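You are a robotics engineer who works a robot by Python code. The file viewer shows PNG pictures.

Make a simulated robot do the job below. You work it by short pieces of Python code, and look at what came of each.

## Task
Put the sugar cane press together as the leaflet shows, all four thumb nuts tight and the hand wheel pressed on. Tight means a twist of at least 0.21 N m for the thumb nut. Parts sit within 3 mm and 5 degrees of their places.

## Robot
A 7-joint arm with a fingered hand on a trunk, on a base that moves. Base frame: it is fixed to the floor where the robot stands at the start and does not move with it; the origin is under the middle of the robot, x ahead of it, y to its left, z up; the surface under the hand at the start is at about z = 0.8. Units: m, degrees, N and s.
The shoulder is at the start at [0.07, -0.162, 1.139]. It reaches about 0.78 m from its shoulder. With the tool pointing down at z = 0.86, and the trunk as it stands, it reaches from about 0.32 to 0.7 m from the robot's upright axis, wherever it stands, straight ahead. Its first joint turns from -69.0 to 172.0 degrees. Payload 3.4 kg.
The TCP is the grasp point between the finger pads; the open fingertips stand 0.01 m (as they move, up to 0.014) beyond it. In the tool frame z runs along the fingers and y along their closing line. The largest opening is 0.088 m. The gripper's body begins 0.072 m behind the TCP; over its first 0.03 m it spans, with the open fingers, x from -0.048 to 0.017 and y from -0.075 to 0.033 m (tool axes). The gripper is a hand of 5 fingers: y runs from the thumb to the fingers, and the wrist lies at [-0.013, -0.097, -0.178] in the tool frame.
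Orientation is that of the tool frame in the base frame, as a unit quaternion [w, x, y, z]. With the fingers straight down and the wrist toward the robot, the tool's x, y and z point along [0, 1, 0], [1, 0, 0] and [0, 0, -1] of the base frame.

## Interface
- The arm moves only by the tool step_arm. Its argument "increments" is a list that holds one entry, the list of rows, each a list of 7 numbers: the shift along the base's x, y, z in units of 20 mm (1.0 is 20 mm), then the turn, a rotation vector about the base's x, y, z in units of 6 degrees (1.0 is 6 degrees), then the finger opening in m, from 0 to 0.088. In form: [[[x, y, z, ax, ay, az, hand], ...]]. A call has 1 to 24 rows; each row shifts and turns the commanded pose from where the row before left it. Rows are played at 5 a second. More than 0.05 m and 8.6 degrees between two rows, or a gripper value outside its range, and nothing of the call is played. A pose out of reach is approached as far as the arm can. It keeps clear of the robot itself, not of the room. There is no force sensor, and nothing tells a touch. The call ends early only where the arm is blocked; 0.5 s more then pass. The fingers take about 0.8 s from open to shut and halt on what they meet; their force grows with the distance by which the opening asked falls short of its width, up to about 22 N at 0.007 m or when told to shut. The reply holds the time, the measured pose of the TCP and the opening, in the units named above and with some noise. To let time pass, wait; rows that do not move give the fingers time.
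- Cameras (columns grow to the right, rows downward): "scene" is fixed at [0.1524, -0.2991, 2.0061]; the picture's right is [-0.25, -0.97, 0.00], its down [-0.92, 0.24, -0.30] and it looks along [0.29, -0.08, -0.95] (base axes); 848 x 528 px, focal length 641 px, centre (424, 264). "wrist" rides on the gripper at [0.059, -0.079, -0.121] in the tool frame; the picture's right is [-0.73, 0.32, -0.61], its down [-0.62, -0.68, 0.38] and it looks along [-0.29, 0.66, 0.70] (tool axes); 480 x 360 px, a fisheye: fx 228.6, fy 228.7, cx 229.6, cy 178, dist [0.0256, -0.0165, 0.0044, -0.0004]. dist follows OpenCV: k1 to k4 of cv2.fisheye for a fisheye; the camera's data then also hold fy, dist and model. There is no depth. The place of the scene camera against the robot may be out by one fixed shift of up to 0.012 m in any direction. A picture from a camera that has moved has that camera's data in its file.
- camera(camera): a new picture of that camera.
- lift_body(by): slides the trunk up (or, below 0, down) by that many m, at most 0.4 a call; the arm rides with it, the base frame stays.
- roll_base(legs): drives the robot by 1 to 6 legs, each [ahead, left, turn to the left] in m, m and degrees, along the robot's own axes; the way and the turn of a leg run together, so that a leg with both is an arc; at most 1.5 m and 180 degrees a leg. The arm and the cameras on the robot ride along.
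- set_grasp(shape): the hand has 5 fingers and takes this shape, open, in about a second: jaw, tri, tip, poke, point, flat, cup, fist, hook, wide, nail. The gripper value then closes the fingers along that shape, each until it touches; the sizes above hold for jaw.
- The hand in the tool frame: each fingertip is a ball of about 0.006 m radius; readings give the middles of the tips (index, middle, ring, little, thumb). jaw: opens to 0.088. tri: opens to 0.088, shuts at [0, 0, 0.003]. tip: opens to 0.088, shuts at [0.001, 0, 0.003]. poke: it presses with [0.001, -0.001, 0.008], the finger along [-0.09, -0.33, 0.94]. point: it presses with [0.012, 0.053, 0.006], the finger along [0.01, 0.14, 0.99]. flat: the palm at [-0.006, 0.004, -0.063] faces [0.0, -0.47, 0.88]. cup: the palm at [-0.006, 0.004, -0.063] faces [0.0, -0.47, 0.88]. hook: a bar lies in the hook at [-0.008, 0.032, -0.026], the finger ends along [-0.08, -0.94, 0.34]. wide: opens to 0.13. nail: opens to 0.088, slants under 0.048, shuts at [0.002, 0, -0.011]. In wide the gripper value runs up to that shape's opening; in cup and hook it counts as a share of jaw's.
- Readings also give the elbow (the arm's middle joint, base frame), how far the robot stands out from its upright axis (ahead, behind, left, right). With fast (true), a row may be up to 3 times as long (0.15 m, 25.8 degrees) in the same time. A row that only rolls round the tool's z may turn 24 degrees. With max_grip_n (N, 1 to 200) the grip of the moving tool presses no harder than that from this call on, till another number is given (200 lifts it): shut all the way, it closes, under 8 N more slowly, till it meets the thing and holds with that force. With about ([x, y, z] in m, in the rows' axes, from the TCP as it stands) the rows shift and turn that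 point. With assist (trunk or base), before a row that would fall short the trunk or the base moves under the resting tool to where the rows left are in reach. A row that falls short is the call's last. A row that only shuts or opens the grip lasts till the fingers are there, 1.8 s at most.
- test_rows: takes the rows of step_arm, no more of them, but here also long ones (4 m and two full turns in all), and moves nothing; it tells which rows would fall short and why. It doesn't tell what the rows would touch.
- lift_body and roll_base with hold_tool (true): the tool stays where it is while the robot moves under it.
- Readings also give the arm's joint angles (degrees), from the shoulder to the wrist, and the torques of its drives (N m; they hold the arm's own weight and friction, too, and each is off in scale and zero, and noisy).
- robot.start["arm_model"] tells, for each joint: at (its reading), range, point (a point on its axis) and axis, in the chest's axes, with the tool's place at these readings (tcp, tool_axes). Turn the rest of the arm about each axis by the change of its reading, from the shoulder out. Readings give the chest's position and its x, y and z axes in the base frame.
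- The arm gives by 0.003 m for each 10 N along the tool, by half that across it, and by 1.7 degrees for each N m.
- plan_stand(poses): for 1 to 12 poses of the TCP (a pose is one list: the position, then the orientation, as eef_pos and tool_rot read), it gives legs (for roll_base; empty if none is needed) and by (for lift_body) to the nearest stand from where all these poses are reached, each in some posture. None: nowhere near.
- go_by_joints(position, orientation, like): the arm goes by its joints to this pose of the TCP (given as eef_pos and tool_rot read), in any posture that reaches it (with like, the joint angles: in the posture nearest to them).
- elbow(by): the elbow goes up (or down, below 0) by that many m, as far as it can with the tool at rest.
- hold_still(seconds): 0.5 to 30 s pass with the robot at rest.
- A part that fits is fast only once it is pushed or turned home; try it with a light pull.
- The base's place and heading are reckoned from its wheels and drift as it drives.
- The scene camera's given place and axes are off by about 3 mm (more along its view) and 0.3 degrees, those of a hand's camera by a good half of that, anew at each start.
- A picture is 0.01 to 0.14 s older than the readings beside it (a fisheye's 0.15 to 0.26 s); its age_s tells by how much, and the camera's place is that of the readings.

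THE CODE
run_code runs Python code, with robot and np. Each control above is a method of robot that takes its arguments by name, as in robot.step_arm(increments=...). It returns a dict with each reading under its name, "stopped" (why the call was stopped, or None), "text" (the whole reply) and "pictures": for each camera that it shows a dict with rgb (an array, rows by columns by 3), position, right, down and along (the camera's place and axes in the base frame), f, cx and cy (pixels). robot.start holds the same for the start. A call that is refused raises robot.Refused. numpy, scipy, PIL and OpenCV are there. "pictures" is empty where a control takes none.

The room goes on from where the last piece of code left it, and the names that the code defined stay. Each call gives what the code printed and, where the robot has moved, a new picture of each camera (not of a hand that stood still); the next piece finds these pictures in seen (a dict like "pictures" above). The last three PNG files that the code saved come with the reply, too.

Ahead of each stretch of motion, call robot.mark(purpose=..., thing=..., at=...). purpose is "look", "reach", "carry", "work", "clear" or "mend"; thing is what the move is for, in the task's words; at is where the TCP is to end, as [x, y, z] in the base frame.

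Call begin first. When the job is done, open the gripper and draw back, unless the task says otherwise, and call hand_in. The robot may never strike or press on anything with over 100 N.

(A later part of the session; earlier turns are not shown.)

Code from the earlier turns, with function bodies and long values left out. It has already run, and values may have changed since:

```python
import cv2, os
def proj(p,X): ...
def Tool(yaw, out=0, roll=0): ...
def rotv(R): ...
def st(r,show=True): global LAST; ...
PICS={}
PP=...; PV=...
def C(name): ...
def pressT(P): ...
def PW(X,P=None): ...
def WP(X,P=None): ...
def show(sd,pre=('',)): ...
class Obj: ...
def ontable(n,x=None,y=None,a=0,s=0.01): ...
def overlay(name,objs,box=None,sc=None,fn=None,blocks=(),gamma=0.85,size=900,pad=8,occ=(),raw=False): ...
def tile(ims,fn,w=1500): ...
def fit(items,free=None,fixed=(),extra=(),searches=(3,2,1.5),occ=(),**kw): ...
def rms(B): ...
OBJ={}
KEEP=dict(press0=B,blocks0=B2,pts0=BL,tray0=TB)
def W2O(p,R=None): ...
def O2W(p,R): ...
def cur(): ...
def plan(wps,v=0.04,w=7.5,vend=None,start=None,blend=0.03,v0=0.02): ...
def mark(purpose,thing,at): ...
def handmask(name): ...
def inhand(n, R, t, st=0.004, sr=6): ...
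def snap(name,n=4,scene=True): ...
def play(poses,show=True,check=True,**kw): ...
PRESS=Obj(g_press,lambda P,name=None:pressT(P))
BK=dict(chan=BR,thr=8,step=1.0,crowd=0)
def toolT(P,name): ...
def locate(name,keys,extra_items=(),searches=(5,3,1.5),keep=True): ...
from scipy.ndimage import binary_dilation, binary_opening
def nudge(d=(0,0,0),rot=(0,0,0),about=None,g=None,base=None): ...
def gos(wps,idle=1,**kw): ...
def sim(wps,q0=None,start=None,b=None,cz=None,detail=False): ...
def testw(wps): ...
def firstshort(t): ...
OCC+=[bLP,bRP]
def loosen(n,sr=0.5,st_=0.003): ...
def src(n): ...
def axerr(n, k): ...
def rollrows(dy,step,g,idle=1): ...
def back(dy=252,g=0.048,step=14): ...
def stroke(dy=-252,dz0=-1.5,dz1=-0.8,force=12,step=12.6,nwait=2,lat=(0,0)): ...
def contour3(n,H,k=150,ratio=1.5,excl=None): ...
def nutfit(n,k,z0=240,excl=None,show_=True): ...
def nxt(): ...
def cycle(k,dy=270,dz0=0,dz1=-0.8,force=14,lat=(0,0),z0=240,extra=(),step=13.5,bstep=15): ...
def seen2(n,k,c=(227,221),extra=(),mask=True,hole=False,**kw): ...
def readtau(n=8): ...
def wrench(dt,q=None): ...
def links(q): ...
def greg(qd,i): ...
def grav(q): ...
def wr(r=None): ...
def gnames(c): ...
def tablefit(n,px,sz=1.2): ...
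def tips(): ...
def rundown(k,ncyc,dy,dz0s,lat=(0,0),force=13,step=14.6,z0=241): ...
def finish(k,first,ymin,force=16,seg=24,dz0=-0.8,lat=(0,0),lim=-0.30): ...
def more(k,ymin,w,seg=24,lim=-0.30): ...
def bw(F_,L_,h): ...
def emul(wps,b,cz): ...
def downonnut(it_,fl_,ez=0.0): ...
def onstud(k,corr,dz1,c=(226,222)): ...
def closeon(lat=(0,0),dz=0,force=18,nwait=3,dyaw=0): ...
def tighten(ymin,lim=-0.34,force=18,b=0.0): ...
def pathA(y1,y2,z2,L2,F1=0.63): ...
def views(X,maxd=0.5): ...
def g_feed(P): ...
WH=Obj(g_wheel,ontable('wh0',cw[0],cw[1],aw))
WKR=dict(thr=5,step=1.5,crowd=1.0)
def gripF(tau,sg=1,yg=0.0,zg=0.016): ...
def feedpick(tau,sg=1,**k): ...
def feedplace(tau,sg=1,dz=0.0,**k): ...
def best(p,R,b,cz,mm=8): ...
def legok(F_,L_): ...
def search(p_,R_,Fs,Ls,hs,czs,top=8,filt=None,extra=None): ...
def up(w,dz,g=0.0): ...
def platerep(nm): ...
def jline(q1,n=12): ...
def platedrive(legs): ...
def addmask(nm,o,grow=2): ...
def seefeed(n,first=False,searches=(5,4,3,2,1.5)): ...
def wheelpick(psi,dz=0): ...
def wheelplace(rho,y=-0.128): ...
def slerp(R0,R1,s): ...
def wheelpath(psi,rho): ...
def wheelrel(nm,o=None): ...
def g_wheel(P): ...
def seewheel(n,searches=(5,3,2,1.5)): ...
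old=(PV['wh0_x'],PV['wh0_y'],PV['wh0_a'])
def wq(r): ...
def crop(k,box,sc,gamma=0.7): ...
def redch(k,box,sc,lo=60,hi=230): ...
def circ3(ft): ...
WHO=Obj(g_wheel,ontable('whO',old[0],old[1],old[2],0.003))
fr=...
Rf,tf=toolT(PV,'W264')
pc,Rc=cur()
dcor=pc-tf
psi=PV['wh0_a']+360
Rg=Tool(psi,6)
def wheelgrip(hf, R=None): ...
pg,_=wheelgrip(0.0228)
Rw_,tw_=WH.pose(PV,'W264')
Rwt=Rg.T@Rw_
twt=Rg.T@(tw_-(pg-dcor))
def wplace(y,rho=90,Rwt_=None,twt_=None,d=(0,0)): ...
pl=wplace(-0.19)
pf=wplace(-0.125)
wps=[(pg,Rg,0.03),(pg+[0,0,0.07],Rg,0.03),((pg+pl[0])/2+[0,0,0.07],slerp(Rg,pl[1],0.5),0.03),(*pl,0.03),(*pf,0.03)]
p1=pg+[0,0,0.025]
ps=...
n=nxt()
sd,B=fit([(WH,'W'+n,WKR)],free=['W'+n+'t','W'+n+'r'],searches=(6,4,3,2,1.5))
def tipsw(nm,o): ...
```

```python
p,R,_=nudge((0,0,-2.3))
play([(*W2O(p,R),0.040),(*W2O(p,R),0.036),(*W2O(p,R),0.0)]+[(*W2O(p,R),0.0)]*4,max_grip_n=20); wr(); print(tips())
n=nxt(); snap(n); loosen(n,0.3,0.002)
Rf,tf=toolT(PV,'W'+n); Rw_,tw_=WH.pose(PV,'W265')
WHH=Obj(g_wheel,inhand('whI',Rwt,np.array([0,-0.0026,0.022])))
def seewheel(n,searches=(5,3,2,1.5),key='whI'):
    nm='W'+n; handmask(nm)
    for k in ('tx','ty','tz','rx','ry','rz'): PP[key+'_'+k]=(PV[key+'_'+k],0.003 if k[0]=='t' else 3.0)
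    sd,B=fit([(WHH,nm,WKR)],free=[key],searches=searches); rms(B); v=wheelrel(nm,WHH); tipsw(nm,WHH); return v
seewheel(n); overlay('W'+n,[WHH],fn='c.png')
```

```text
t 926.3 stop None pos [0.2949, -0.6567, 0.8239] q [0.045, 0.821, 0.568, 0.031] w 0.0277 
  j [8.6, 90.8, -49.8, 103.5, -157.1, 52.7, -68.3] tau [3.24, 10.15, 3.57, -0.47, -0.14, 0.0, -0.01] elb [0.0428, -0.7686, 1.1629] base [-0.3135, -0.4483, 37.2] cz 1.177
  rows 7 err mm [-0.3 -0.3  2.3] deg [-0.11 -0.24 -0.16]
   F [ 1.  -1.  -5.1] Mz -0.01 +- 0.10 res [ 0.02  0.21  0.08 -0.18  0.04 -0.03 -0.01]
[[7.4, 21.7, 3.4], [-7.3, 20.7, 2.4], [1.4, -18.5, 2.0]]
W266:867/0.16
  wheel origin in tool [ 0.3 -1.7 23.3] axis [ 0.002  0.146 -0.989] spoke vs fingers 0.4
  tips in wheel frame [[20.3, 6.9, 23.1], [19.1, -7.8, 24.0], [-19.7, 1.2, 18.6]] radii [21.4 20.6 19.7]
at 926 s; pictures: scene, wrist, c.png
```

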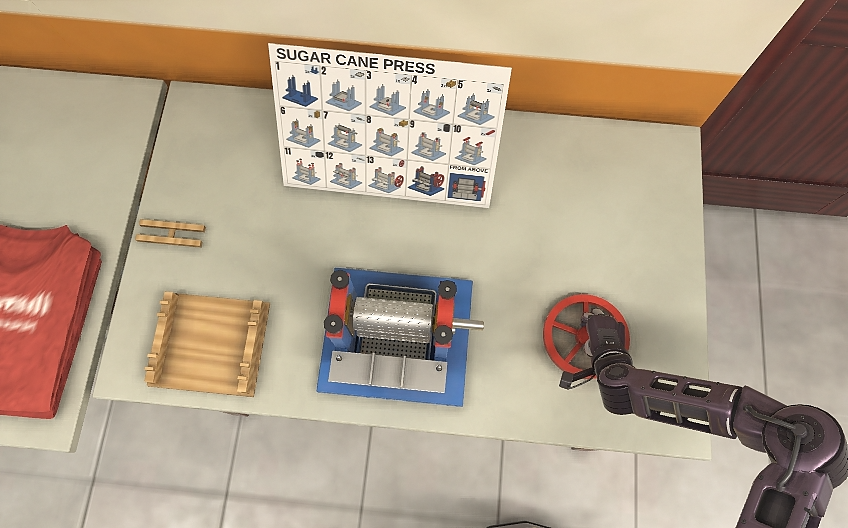

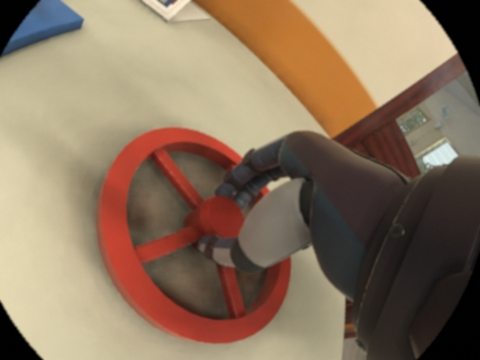

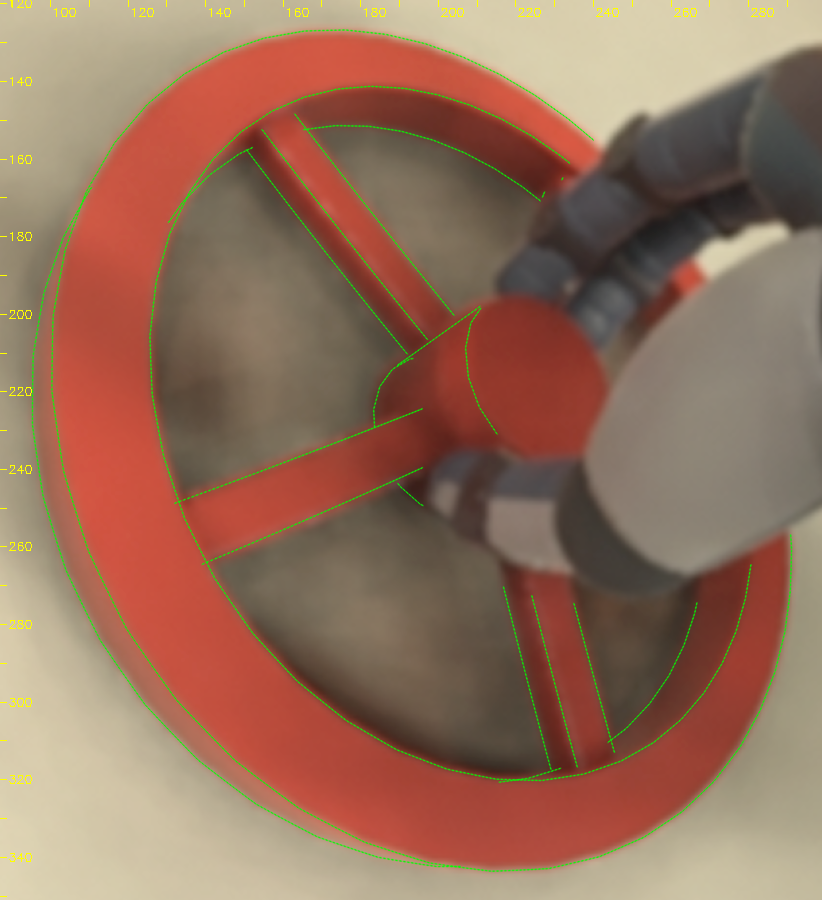

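```python
p,R=cur(); mark('carry','hand wheel',pl[0])
play([(*W2O(p+[0,0,z],R),0.0) for z in(0.002,0.005,0.009,0.014,0.019,0.022,0.022)]); wr(); print(tips())
n=nxt(); snap(n); loosen(n,0.3,0.002); seewheel(n,(8,5,3,2,1.5)); overlay('W'+n,[WHH],fn='c.png')
```

```text
t 928.4 stop None pos [0.2959, -0.6571, 0.8418] q [0.044, 0.821, 0.569, 0.029] w 0.0268 
  j [9.2, 93.8, -49.2, 105.6, -154.1, 52.6, -69.4] tau [4.97, 13.29, 5.8, -0.39, -0.84, 0.2, 0.04] elb [0.0408, -0.7702, 1.1776] base [-0.3135, -0.4483, 37.2] cz 1.1776
  rows 7 err mm [ 0.7 -0.7 -1.8] deg [-0.14  0.01 -0.08]
   F [ 0.1 -0.   3.8] Mz 0.05 +- 0.10 res [-0.52  0.43 -0.05  0.04 -0.02 -0.03  0.02]
[[8.3, 21.0, 3.4], [-6.6, 22.0, 3.3], [0.6, -17.8, 1.3]]
W267:907/0.23
  wheel origin in tool [ 0.4 -1.7 24.3] axis [-0.023  0.178 -0.984] spoke vs fingers -0.4
  tips in wheel frame [[18.6, 8.6, 24.4], [19.6, -6.3, 25.0], [-19.9, 0.5, 19.7]] radii [20.5 20.6 19.9]
at 928 s; pictures: scene, wrist, c.png
```

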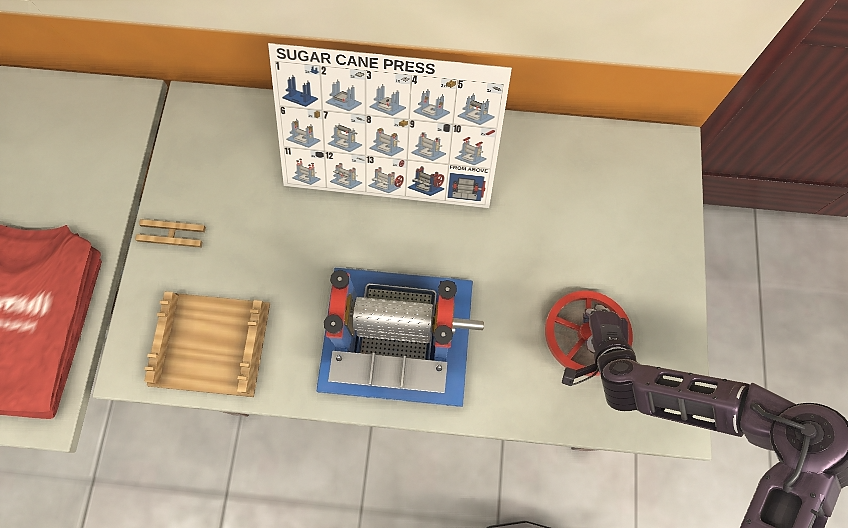

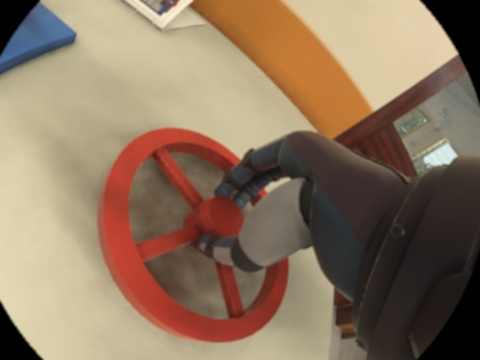

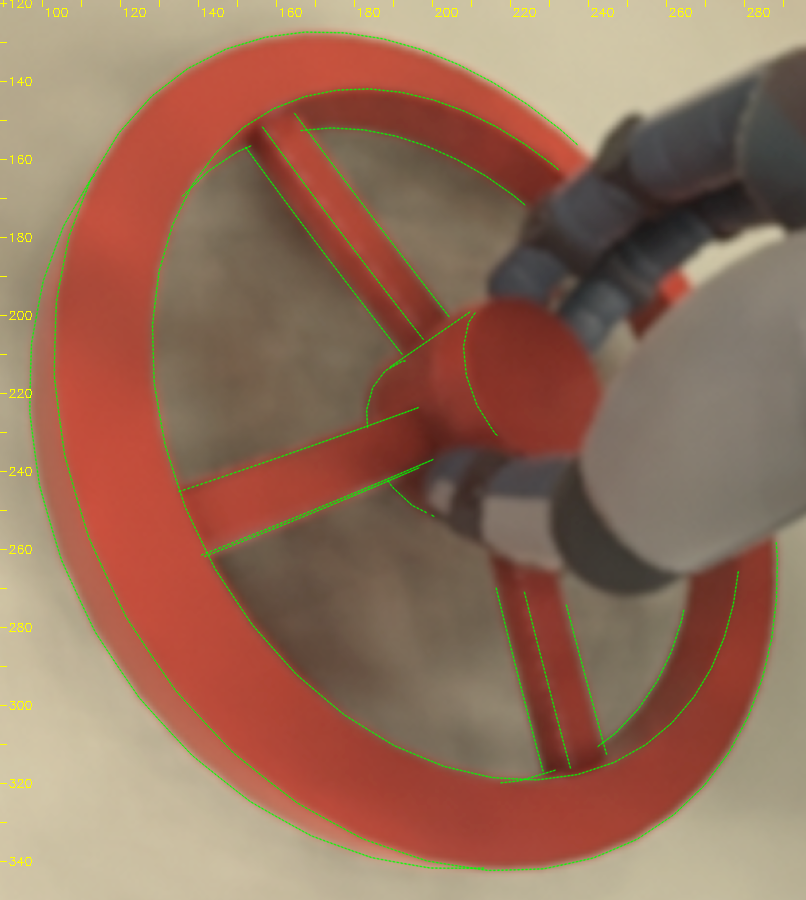

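```python
n=nxt(); snap(n,scene=False); loosen(n,0.3,0.002); seewheel(n,(4,3,2,1.5))
def heldw(nm):
    R_,t_=toolT(PV,nm); Ro,to_=WHH.pose(PV,nm); return R_.T@Ro,R_.T@(to_-t_)
Rwt,twt=heldw('W'+n)
p,R=cur(); pl=wplace(-0.185); pf=wplace(-0.125)
def lowest(p,R):
    a=np.linspace(0,2*np.pi,37); X=np.r_[np.c_[0.08*np.cos(a),0.08*np.sin(a),a*0+0.007],np.c_[0.08*np.cos(a),0.08*np.sin(a),a*0+0.022]]
    Xw=(X@Rwt.T+twt)@R.T+p; Rp_,tp_=pressT(PV); Xp=(Xw-tp_)@Rp_; return (Xw[:,2].min()-PV['tab'])*1e3, Xp[:,1].max()*1e3
pm=p+(pl[0]-p)*np.array([0.25,0.25,0.55])
wps=[(p+(pl[0]-p)*np.array([0.02,0.02,0.15]),slerp(R,pl[1],0.12),0.0),(pm,slerp(R,pl[1],0.55),0.0),(p+(pl[0]-p)*np.array([0.7,0.7,0.95]),slerp(R,pl[1],0.93),0.0),(*pl,0.0)]
ps=plan(wps,v=0.02,w=6.5,v0=0.008,vend=0.006); print(len(ps))
for q in ps:
    pw,Rw=O2W(q[0],q[1]) if 'O2W' in globals() else (q[0],q[1])
    print((WP(pw)*1e3).round(0),np.round(lowest(pw,Rw),0))
print(sim(wps+[(*pf,0.0)])); print(firstshort(testw(wps+[(*pf,0.0)])))
```

```text
W268:913/0.22
  wheel origin in tool [ 0.4 -1.7 24.3] axis [-0.023  0.178 -0.984] spoke vs fingers -0.4
  tips in wheel frame [[18.6, 8.6, 24.4], [19.6, -6.3, 25.0], [-19.9, 0.5, 19.7]] radii [20.5 20.6 19.9]
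20
[  31. -353.   50.] [  20. -272.]
[  31. -351.   58.] [  21. -270.]
[  30. -348.   65.] [  21. -267.]
[  29. -344.   71.] [  22. -263.]
[  28. -340.   78.] [  22. -260.]
[  27. -336.   84.] [  23. -258.]
[  26. -331.   90.] [  24. -255.]
[  25. -327.   96.] [  26. -254.]
[  24. -323.  102.] [  29. -253.]
[  23. -317.  109.] [  32. -251.]
[  22. -310.  115.] [  36. -247.]
[  20. -301.  122.] [  41. -243.]
[  18. -291.  129.] [  46. -239.]
[  15. -282.  136.] [  53. -236.]
[  13. -272.  143.] [  59. -232.]
[  11. -263.  150.] [  66. -229.]
[   9. -251.  156.] [  72. -224.]
[   5. -232.  161.] [  78. -210.]
[   1. -216.  163.] [  80. -198.]
[  -0. -209.  164.] [  82. -192.]
(array([ 29.3287,  81.8167, -38.2846,  88.7538, -70.0572,  45.3383, -41.7278]), {'m': 18, 'c': 84, 'e': 0, 'l': 314})
None
at 928 s; pictures: scene, wrist
```

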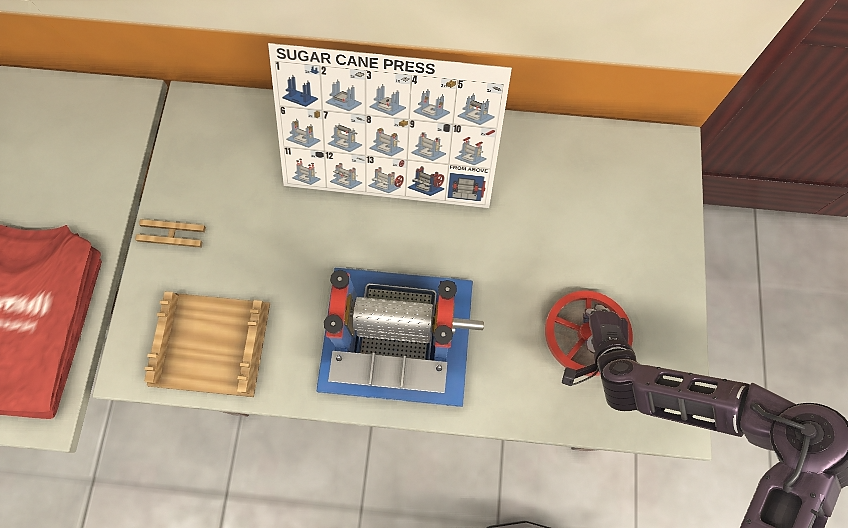

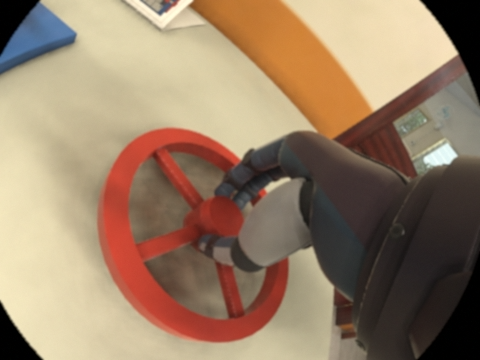

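```python
mark('carry','hand wheel',pl[0])
gos(wps,idle=2,v=0.02,w=6.5,v0=0.008,vend=0.006); wr(); print(tips())
n=nxt(); snap(n); loosen(n,0.5,0.003); seewheel(n,(10,8,5,3,2,1.5)); overlay('W'+n,[WHH,PRESS,OBJ['r2P']],fn='c.png')
```

```text
t 933.2 stop None pos [0.318, -0.5118, 0.968] q [-0.631, 0.756, -0.133, 0.114] w 0.0262 
  j [23.9, 95.6, -46.6, 93.3, -46.7, 36.2, -59.5] tau [6.82, 12.1, 7.08, -1.05, 0.47, -0.55, -0.1] elb [0.0343, -0.7698, 1.1932] base [-0.3135, -0.4483, 37.2] cz 1.1776
  rows 22 err mm [-1.2 -2.2  2.1] deg [0.05 0.15 0.08]
   F [1.  0.1 2.6] Mz -0.02 +- 0.15 res [ 0.21 -0.21 -0.22 -0.33  0.07  0.01 -0.02]
[[8.3, 21.0, 3.4], [-6.6, 22.0, 3.3], [0.6, -17.8, 1.3]]
W269:884/0.19
  wheel origin in tool [-0.5 -1.4 24.7] axis [ 0.002  0.197 -0.98 ] spoke vs fingers -2.0
  tips in wheel frame [[17.5, 9.4, 25.3], [19.0, -5.5, 25.6], [-20.7, 0.4, 19.7]] radii [19.9 19.7 20.7]
at 933 s; pictures: scene, wrist, c.png
```

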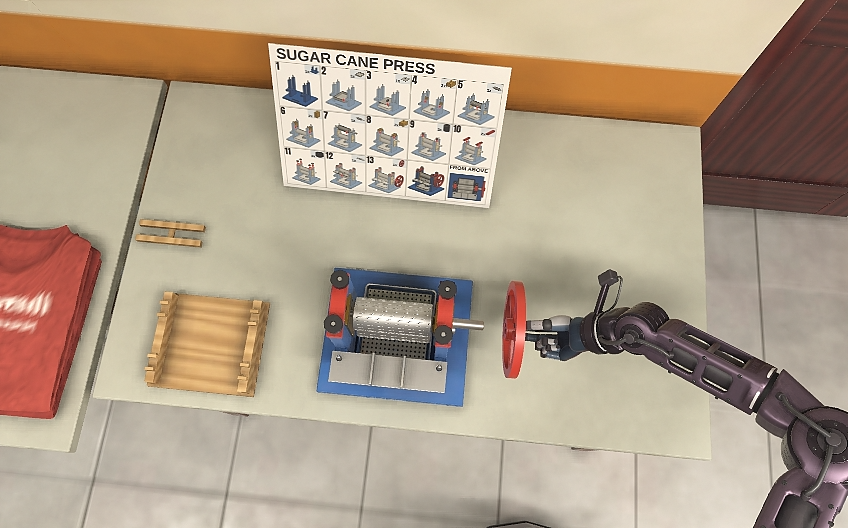

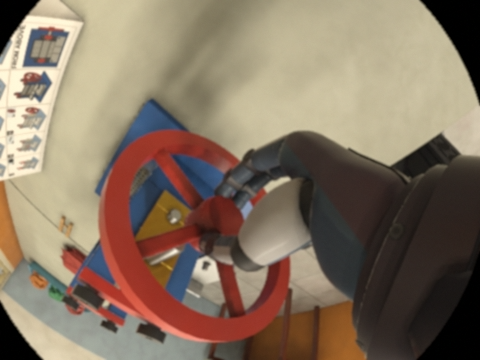

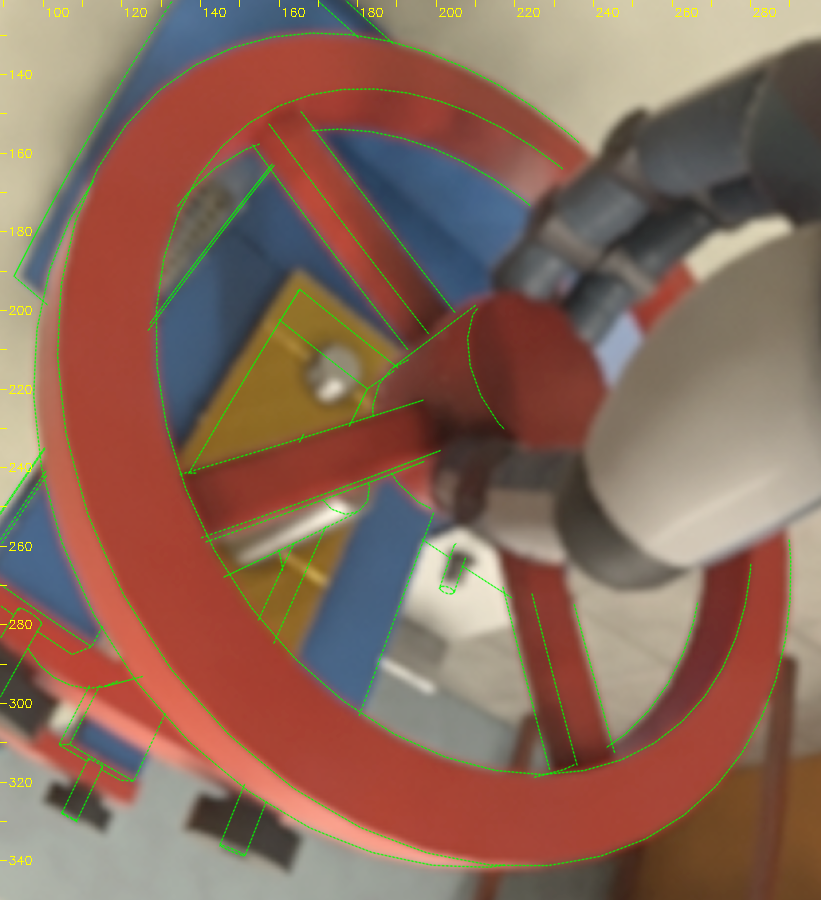

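```python
print(list(OBJ), [getattr(o,'name',None) for o in OCC], len(OCC))
def wheelmask(nm,grow=3):
    c=C(nm); R,t=WHH.pose(PV,nm); H_,W__=np.asarray(PICS[nm]['rgb']).shape[:2]; m=np.zeros((H_,W__),np.uint8)
    def hull(X): cv2.fillConvexPoly(m,cv2.convexHull(proj(c,np.array(X)@R.T+t).astype(np.float32)).round().astype(np.int32),1)
    A=np.linspace(0,2*np.pi,73)
    for a,b in zip(A[:-1],A[1:]): hull([[r*np.cos(q),r*np.sin(q),z] for r in(PV['wh_r'],PV['wh_R']) for q in(a,b) for z in(PV['wh_z0'],PV['wh_z1'])])
    hull([[PV['wh_hr']*np.cos(q),PV['wh_hr']*np.sin(q),z] for q in A for z in(0,PV['wh_hh'])])
    for i in range(5):
        e=np.array([np.cos(np.radians(72*i)),np.sin(np.radians(72*i)),0]); f=np.array([-e[1],e[0],0])
        for r0,r1 in((0.015,0.04),(0.04,0.067)): hull([e*r+s*f*PV['wh_sr']+[0,0,z] for r in(r0,r1) for s in(1,-1) for z in(PV['wh_s0'],PV['wh_s1'])])
    return binary_dilation(m>0,iterations=grow)
def locw(n,keys=('press','r2P'),searches=(6,5,4,3,2,1.5),keep=False):
    nm='W'+n; handmask(nm); PICS[nm]['mask']=PICS[nm]['mask']|wheelmask(nm,2)
    B=locate(nm,list(keys),searches=searches,keep=keep); handmask(nm); return B
locw(n)
def bore(nm):
    Ro,to_=WHH.pose(PV,nm); Rp_,tp_=pressT(PV); b=WP(to_)*1e3; ax=Rp_.T@Ro[:,2]
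    print('  bore mouth',b.round(1),'axis',ax.round(3),'tilt about x %.1f z %.1f'%(np.degrees(np.arctan2(-ax[2],-ax[1])),np.degrees(np.arctan2(ax[0],-ax[1])))); return b,ax
bore('W'+n)
Rs,ts=OBJ['r2P'].pose(PV,'W'+n); print((WP(ts)*1e3).round(1),(pressT(PV)[0].T@Rs).round(3))
overlay('W'+n,[PRESS,OBJ['r2P']],box=(30,90,300,360),fn='c.png',size=1100)
try:
    overlay('S'+n,[WHH,OBJ['r2P']],box=(420,260,580,400),fn='d.png',size=1000)
except Exception as e: print('ERR',e)
```

```text
['lA', 'tA', 'lB', 'mL', 'tB', 'mR', 'tray', 'tray0', 'trayH', 'str', 'r1', 'r2', 'trayP', 'nA', 'nB', 'nC', 'nD', 'sA', 'sB', 'strH', 'strP', 'lBH', 'lB0', 'lL', 'lR', 'r1b', 'r1P', 'mLP', 'mRP', 'r2P', 'tLP', 'tRP', 'sLP', 'sRP', 'bA', 'bB', 'bLP', 'bRP', 'nCd', 'nDd', 'nBd', 'nAd', 'nEd', 'fpP'] [None, None, None, None, None, None, None, None, None, None, None] 11
W269tx=1.4(0.7)  W269ty=1.0(0.6)  W269tz=-0.4(0.6)
  rot [0.01 0.07 0.06] W269:211/0.37 W269:26/0.82
  bore mouth [  -0.3 -184.7  161.3] axis [ 0.026 -0.999 -0.022] tilt about x 1.3 z 1.5
[ -0.5  -0.1 161.7] [[ 1.    -0.006 -0.   ]
 [ 0.006  1.     0.001]
 [-0.    -0.001  1.   ]]
at 933 s; pictures: c.png, d.png
```

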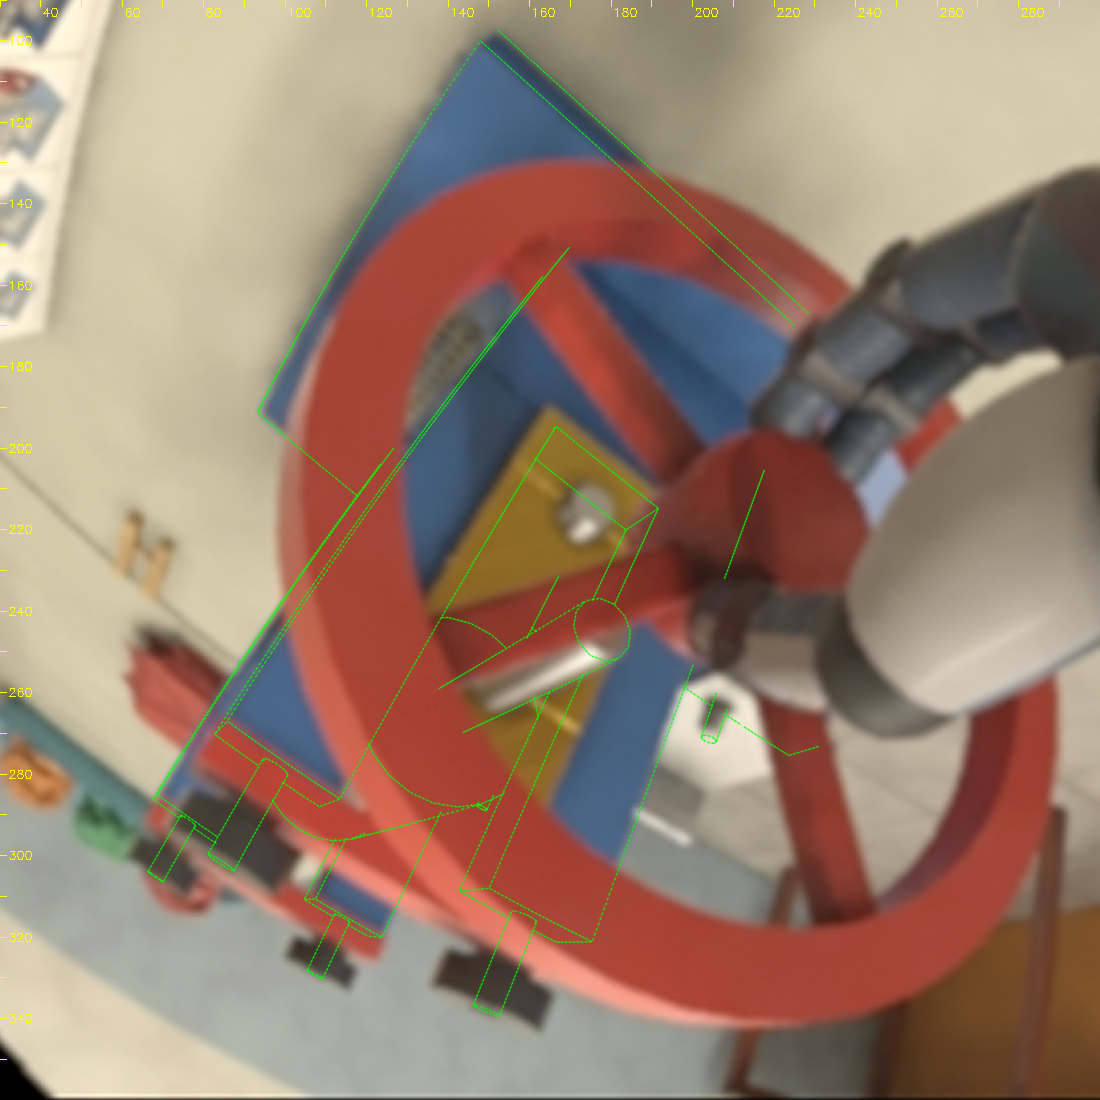

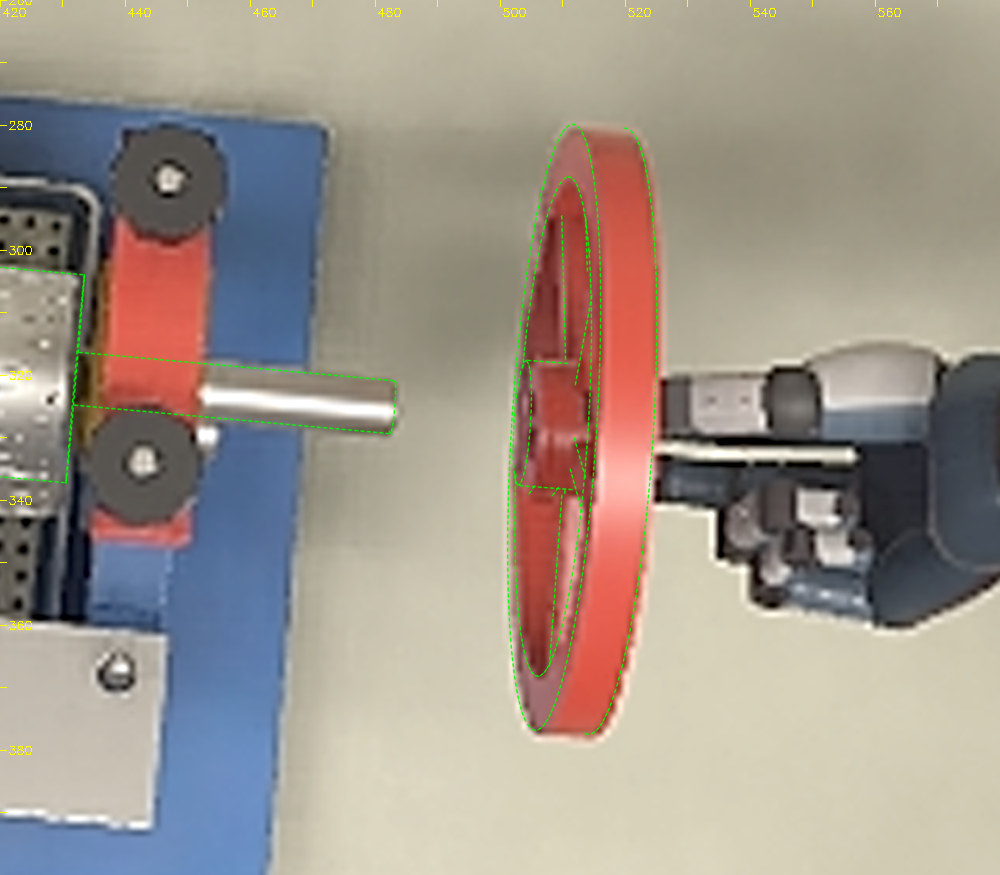

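```python
def jointw(n,searches=(3,2,1.5),roller=False):
    nm='W'+n; handmask(nm)
    sd,B1=fit([(WHH,nm,WKR)],free=['whI'],searches=(2,1.5)); KEEP['tmpw']=B1
    PICS[nm]['mask']=PICS[nm]['mask']|wheelmask(nm,2)
    for k in ('tx','ty','tz','rx','ry','rz'): pass
    sd,B=fit([(PRESS,nm,dict(thr=3)),(OBJ['r2P'],nm,BK),(WHH,'S'+n,WKR)],free=[nm+'t',nm+'r'],searches=searches,occ=[PRESS]+OCC); show(sd,(nm+'t',)); rms(B)
    del KEEP['tmpw']; handmask(nm); return bore(nm)
b,ax=jointw(n)
def shaft_end():
    Rs,ts=OBJ['r2P'].pose(PV,'W'+n); return WP(ts+Rs@[0,-PV['ro_sl'],0])*1e3
print('shaft end',shaft_end().round(2))
# scene check of the shaft's line
c=C('S'+n); img=np.asarray(PICS['S'+n]['rgb']).astype(float)
from scipy.ndimage import map_coordinates
def prof(y,z,xs,ch=None):
    U=np.array([proj(c,PW([x*1e-3,y*1e-3,z*1e-3])) for x in xs]); return np.stack([map_coordinates(img[...,i],[U[:,1],U[:,0]],order=1) for i in range(3)],1)
xs=np.arange(-12,12.1,1.0)
for y in(-115,-130,-144): 
    P_=np.mean([prof(y+d,161.7,xs) for d in(-3,0,3)],0); print(y,np.round(P_[:,2]-P_[:,1]).astype(int), np.round(P_[:,1]).astype(int))
```

```text
W269tx=0.3(0.4)  W269ty=0.2(0.2)  W269tz=-1.1(0.5)
W269:221/0.38 W269:25/0.90 S269:219/0.43
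  bore mouth [  -0.7 -185.5  160.8] axis [ 0.026 -0.999 -0.025] tilt about x 1.4 z 1.5
shaft end [   0.39 -150.28  161.81]
-115 [ 42  40  35  26  15   4  -5  -9 -11 -10  -5  -2  -7 -12 -14 -15 -16 -15 -11  -3  10  25  35  43  45] [ 89  88  88  93 102 102 101 108 142 196 234 253 238 192 132 119 119 123 125 126 111  89  88  90  92]
-130 [ -6  -6  -7  -7  -7  -8  -8  -9  -9  -8  -3  -1  -5 -10 -13 -14 -15 -16 -15 -14 -12  -9  -7  -6  -5] [120 122 123 119 113 101  98 107 138 183 232 252 239 185 130 117 114 120 119 114 114 119 121 120 116]
-144 [-19 -19 -18 -18 -17 -15 -14 -12 -11  -8  -2  -2  -6 -11 -14 -16 -17 -18 -18 -18 -19 -19 -19 -18 -19] [147 149 153 153 130  91  90 103 129 177 240 253 240 176 128 114 112 114 111 113 127 136 138 137 137]
at 933 s; pictures: none, as the robot has not moved
```

```python
def align(nm,y,tx=-0.2,tz=161.7,usemeas=True,rotgain=1.0):
    b,ax=bore(nm); rot=np.degrees([-(0.001-ax[2]),0,(0.003-ax[0])])*rotgain
    d=np.array([tx,y,tz])-b; Ro,to_=WHH.pose(PV,nm); Rf,tf=toolT(PV,nm); p,R=cur()
    return d,rot,p+(to_-tf)
d,rot,ab=align('W'+n,-155.0)
# last move ended this far from its aim (press axes)
pm_,_=O2W(np.array(LAST['eef_pos']),np.eye(3)); e=pressT(PV)[0].T@(pm_-cur()[0])*1e3; print('lag',e.round(1))
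d2=d+e*np.array([0.5,0,0.5]); print(d2.round(1),rot.round(2))
t=nudge(d2,rot,about=ab); mark('carry','hand wheel',t[0])
gos([t],idle=2,v=0.012,v0=0.008,vend=0.004); wr()
n=nxt(); snap(n); loosen(n,0.4,0.003); seewheel(n,(3,2,1.5)); b,ax=jointw(n,(5,4,3,2,1.5))
tile([overlay('W'+n,[PRESS,OBJ['r2P']],box=(100,170,260,330),size=750),overlay('S'+n,[WHH,OBJ['r2P']],box=(440,285,520,365),size=750)],'c.png')
```

```text
bore mouth [  -0.7 -185.5  160.8] axis [ 0.026 -0.999 -0.025] tilt about x 1.4 z 1.5
lag [-0.3 -2.5  2.1]
[ 0.3 30.5  2. ] [-1.47  0.   -1.32]
t 934.5 stop None pos [0.3297, -0.4818, 0.9679] q [-0.62, 0.761, -0.146, 0.12] w 0.0262 
  j [25.3, 89.5, -40.2, 93.6, -63.8, 40.5, -42.9] tau [6.89, 12.14, 7.38, -0.08, 0.39, -0.91, -0.12] elb [0.0468, -0.7651, 1.1689] base [-0.3135, -0.4483, 37.2] cz 1.1776
  rows 6 err mm [-0.5 -0.8 -0.6] deg [ 0.18  0.25 -0.23]
   F [1.9 0.3 2.5] Mz -0.03 +- 0.14 res [-0.64  0.55 -0.36  0.    0.09 -0.07 -0.03]
W270:894/0.18
  wheel origin in tool [-0.8 -1.5 24.8] axis [ 0.009  0.197 -0.98 ] spoke vs fingers -2.1
  tips in wheel frame [[17.5, 9.5, 25.5], [19.0, -5.4, 25.7], [-20.7, 0.5, 19.8]] radii [19.9 19.7 20.7]
W270tx=2.0(0.4)  W270ty=0.6(0.2)  W270tz=-0.8(0.4)
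W270:268/0.37 W270:22/0.95 S270:163/0.41
  bore mouth [  -1.1 -154.2  162. ] axis [ 0.011 -1.    -0.   ] tilt about x 0.0 z 0.6
at 935 s; pictures: scene, wrist, c.png
```

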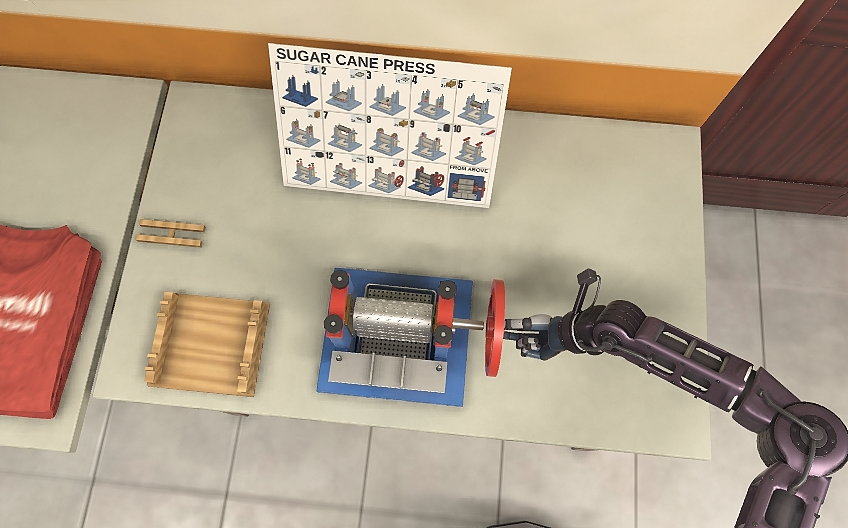

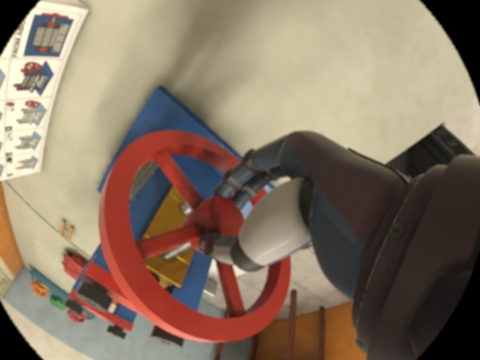

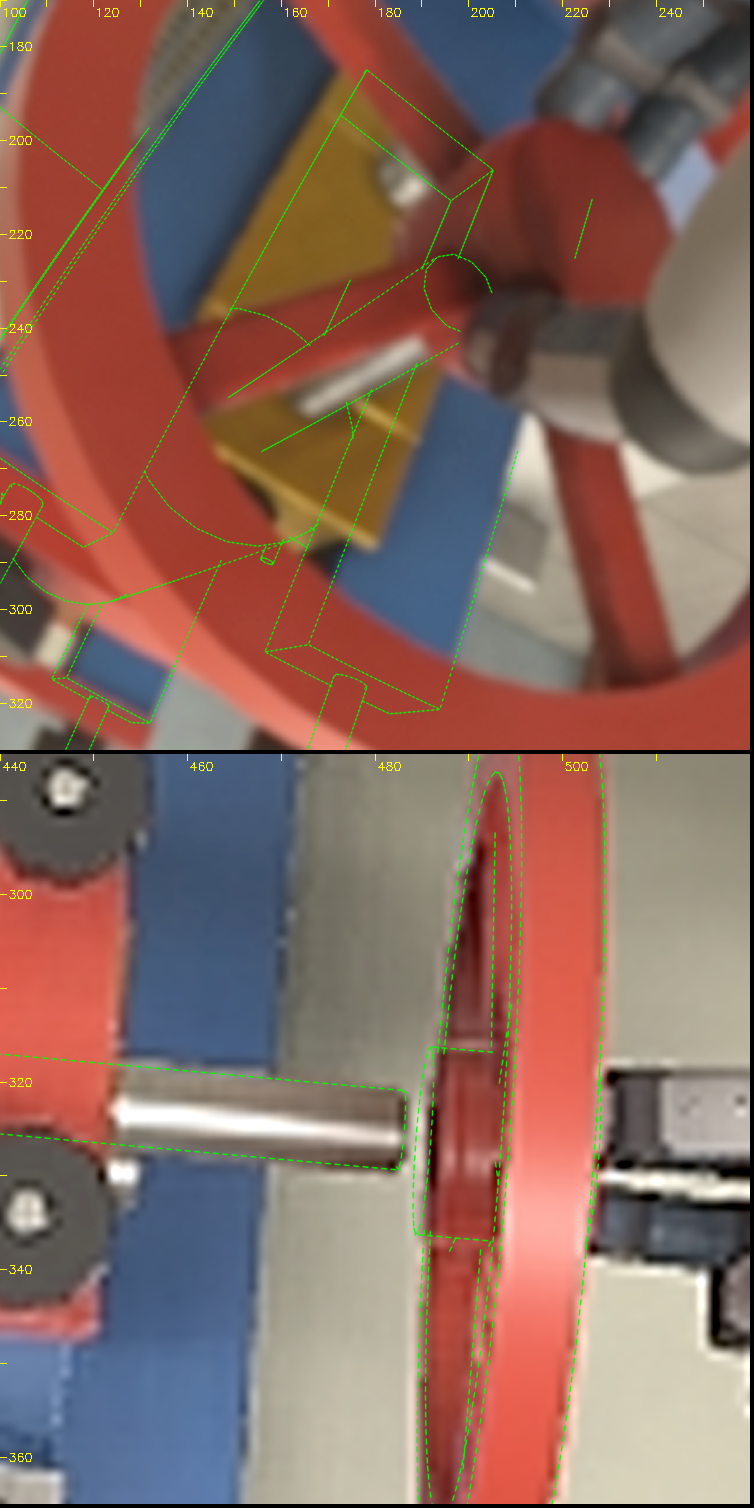

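```python
def Fp(r=None):
    r=LAST if r is None else r; w=wq(r); A=np.array(r['chest axes']); 
    F=A.T@w[:3] if A.shape==(3,3) else w[:3]
    Rw=O2W(np.zeros(3),np.eye(3))[1]; return (pressT(PV)[0].T@Rw@F).round(1)
print(LAST['chest axes'],Fp())
mark('work','hand wheel',nudge((1,26,0))[0])
t1=nudge((1.2,2.0,0)); t2=nudge((1.2,5.0,0)); t3=nudge((1.2,8.5,0))
play([(*W2O(t[0],t[1]),0.0) for t in(t1,t2,t3,t3)]); print('F press',Fp())
n=nxt(); snap(n); loosen(n,0.4,0.003); seewheel(n,(3,2,1.5)); b,ax=jointw(n,(5,4,3,2,1.5))
tile([overlay('W'+n,[PRESS,OBJ['r2P']],box=(100,170,260,330),size=740),overlay('S'+n,[WHH,OBJ['r2P']],box=(440,285,520,365),size=740)],'c.png')
```

```text
[[0.7994, 0.6008, -0.0005], [-0.6008, 0.7994, 0.0029], [0.0021, -0.0021, 1.0]] [0.7 1.8 2.5]
t 935.5 stop None pos [0.3346, -0.4747, 0.967] q [-0.621, 0.761, -0.146, 0.12] w 0.0262 
  j [26.7, 87.1, -39.3, 92.3, -67.0, 42.5, -41.0] tau [7.55, 11.92, 7.73, 0.39, 0.27, -0.95, -0.03] elb [0.0545, -0.7569, 1.1563] base [-0.3135, -0.4483, 37.2] cz 1.1776
  rows 4 err mm [ 0.2 -1.1 -1.5] deg [ 0.27  0.24 -0.22]
F press [0.7 1.8 2.7]
W271:901/0.18
  wheel origin in tool [-0.8 -1.5 24.8] axis [ 0.011  0.197 -0.98 ] spoke vs fingers -2.2
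  tips in wheel frame [[17.4, 9.5, 25.5], [19.0, -5.4, 25.7], [-20.7, 0.5, 19.8]] radii [19.9 19.7 20.7]
W271tx=1.8(0.4)  W271ty=0.0(0.2)  W271tz=-1.2(0.4)
W271:260/0.30 W271:18/1.08 S271:144/0.45
  bore mouth [   1.2 -146.   160.7] axis [ 0.011 -1.     0.003] tilt about x -0.2 z 0.7
at 936 s; pictures: scene, wrist, c.png
```

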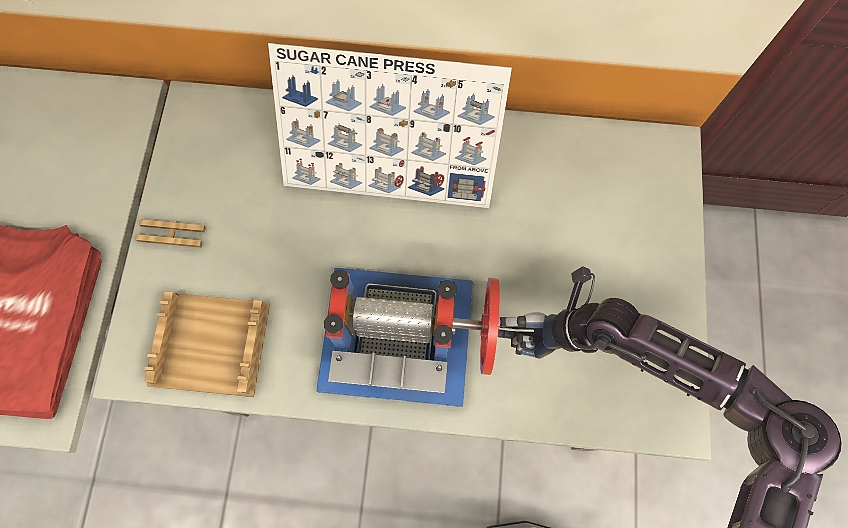

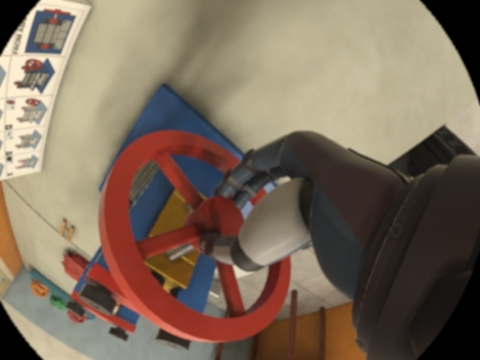

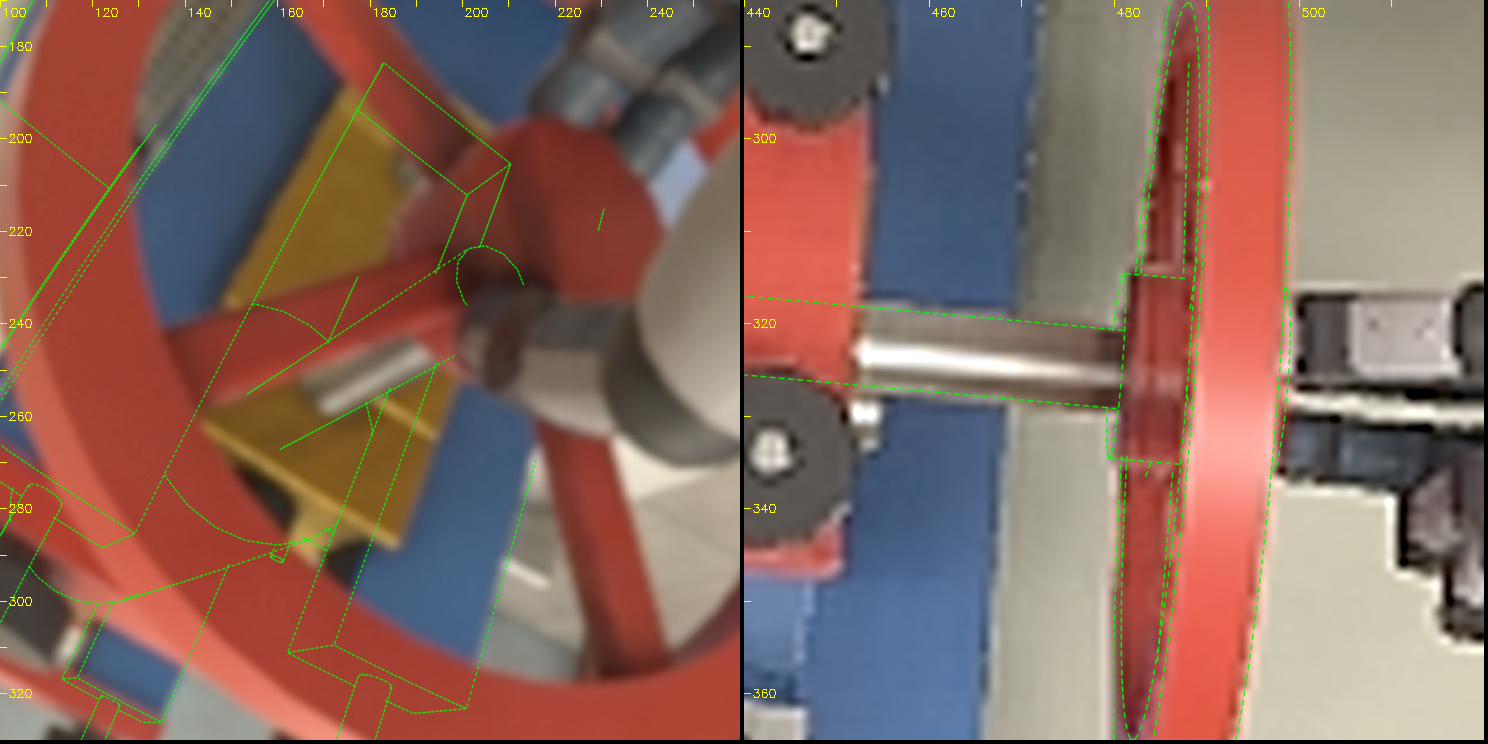

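```python
ts_=[nudge((-0.6,2.0,1.0)),nudge((-0.8,5.0,1.2)),nudge((-0.8,8.0,1.2)),nudge((-0.8,11.0,1.2))]
play([(*W2O(t[0],t[1]),0.0) for t in ts_+ts_[-1:]]); print('F press',Fp(),tips())
n=nxt(); snap(n); loosen(n,0.4,0.003); seewheel(n,(4,3,2,1.5)); b,ax=jointw(n,(5,4,3,2,1.5))
tile([overlay('W'+n,[PRESS,OBJ['r2P']],box=(100,170,260,330),size=740),overlay('S'+n,[WHH,OBJ['r2P']],box=(440,285,520,365),size=740)],'c.png')
```

```text
t 936.7 stop None pos [0.3383, -0.4639, 0.9668] q [-0.62, 0.762, -0.146, 0.119] w 0.0262 
  j [28.7, 84.7, -38.7, 92.1, -71.2, 44.6, -37.6] tau [10.15, 11.5, 9.82, 0.93, 0.57, -1.59, -0.07] elb [0.0571, -0.752, 1.1428] base [-0.3135, -0.4483, 37.2] cz 1.1765
  rows 5 err mm [ 0.6 -0.9 -2.9] deg [ 0.13  0.36 -0.14]
F press [0.5 3.5 6.7] [[8.4, 22.4, 3.8], [-7.1, 23.0, 2.7], [1.0, -17.9, 2.1]]
W272:894/0.23
  wheel origin in tool [-0.2 -0.7 24.9] axis [-0.014  0.193 -0.981] spoke vs fingers -2.2
  tips in wheel frame [[18.3, 9.6, 25.0], [19.2, -5.9, 26.5], [-21.3, 0.6, 19.0]] radii [20.6 20.1 21.3]
W272tx=0.8(0.4)  W272ty=-0.4(0.2)  W272tz=-0.8(0.4)
W272:278/0.33 W272:11/0.43 S272:124/0.90
  bore mouth [   0.5 -135.5  160.9] axis [-0.012 -1.     0.009] tilt about x -0.5 z -0.7
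at 937 s; pictures: scene, wrist, c.png
```

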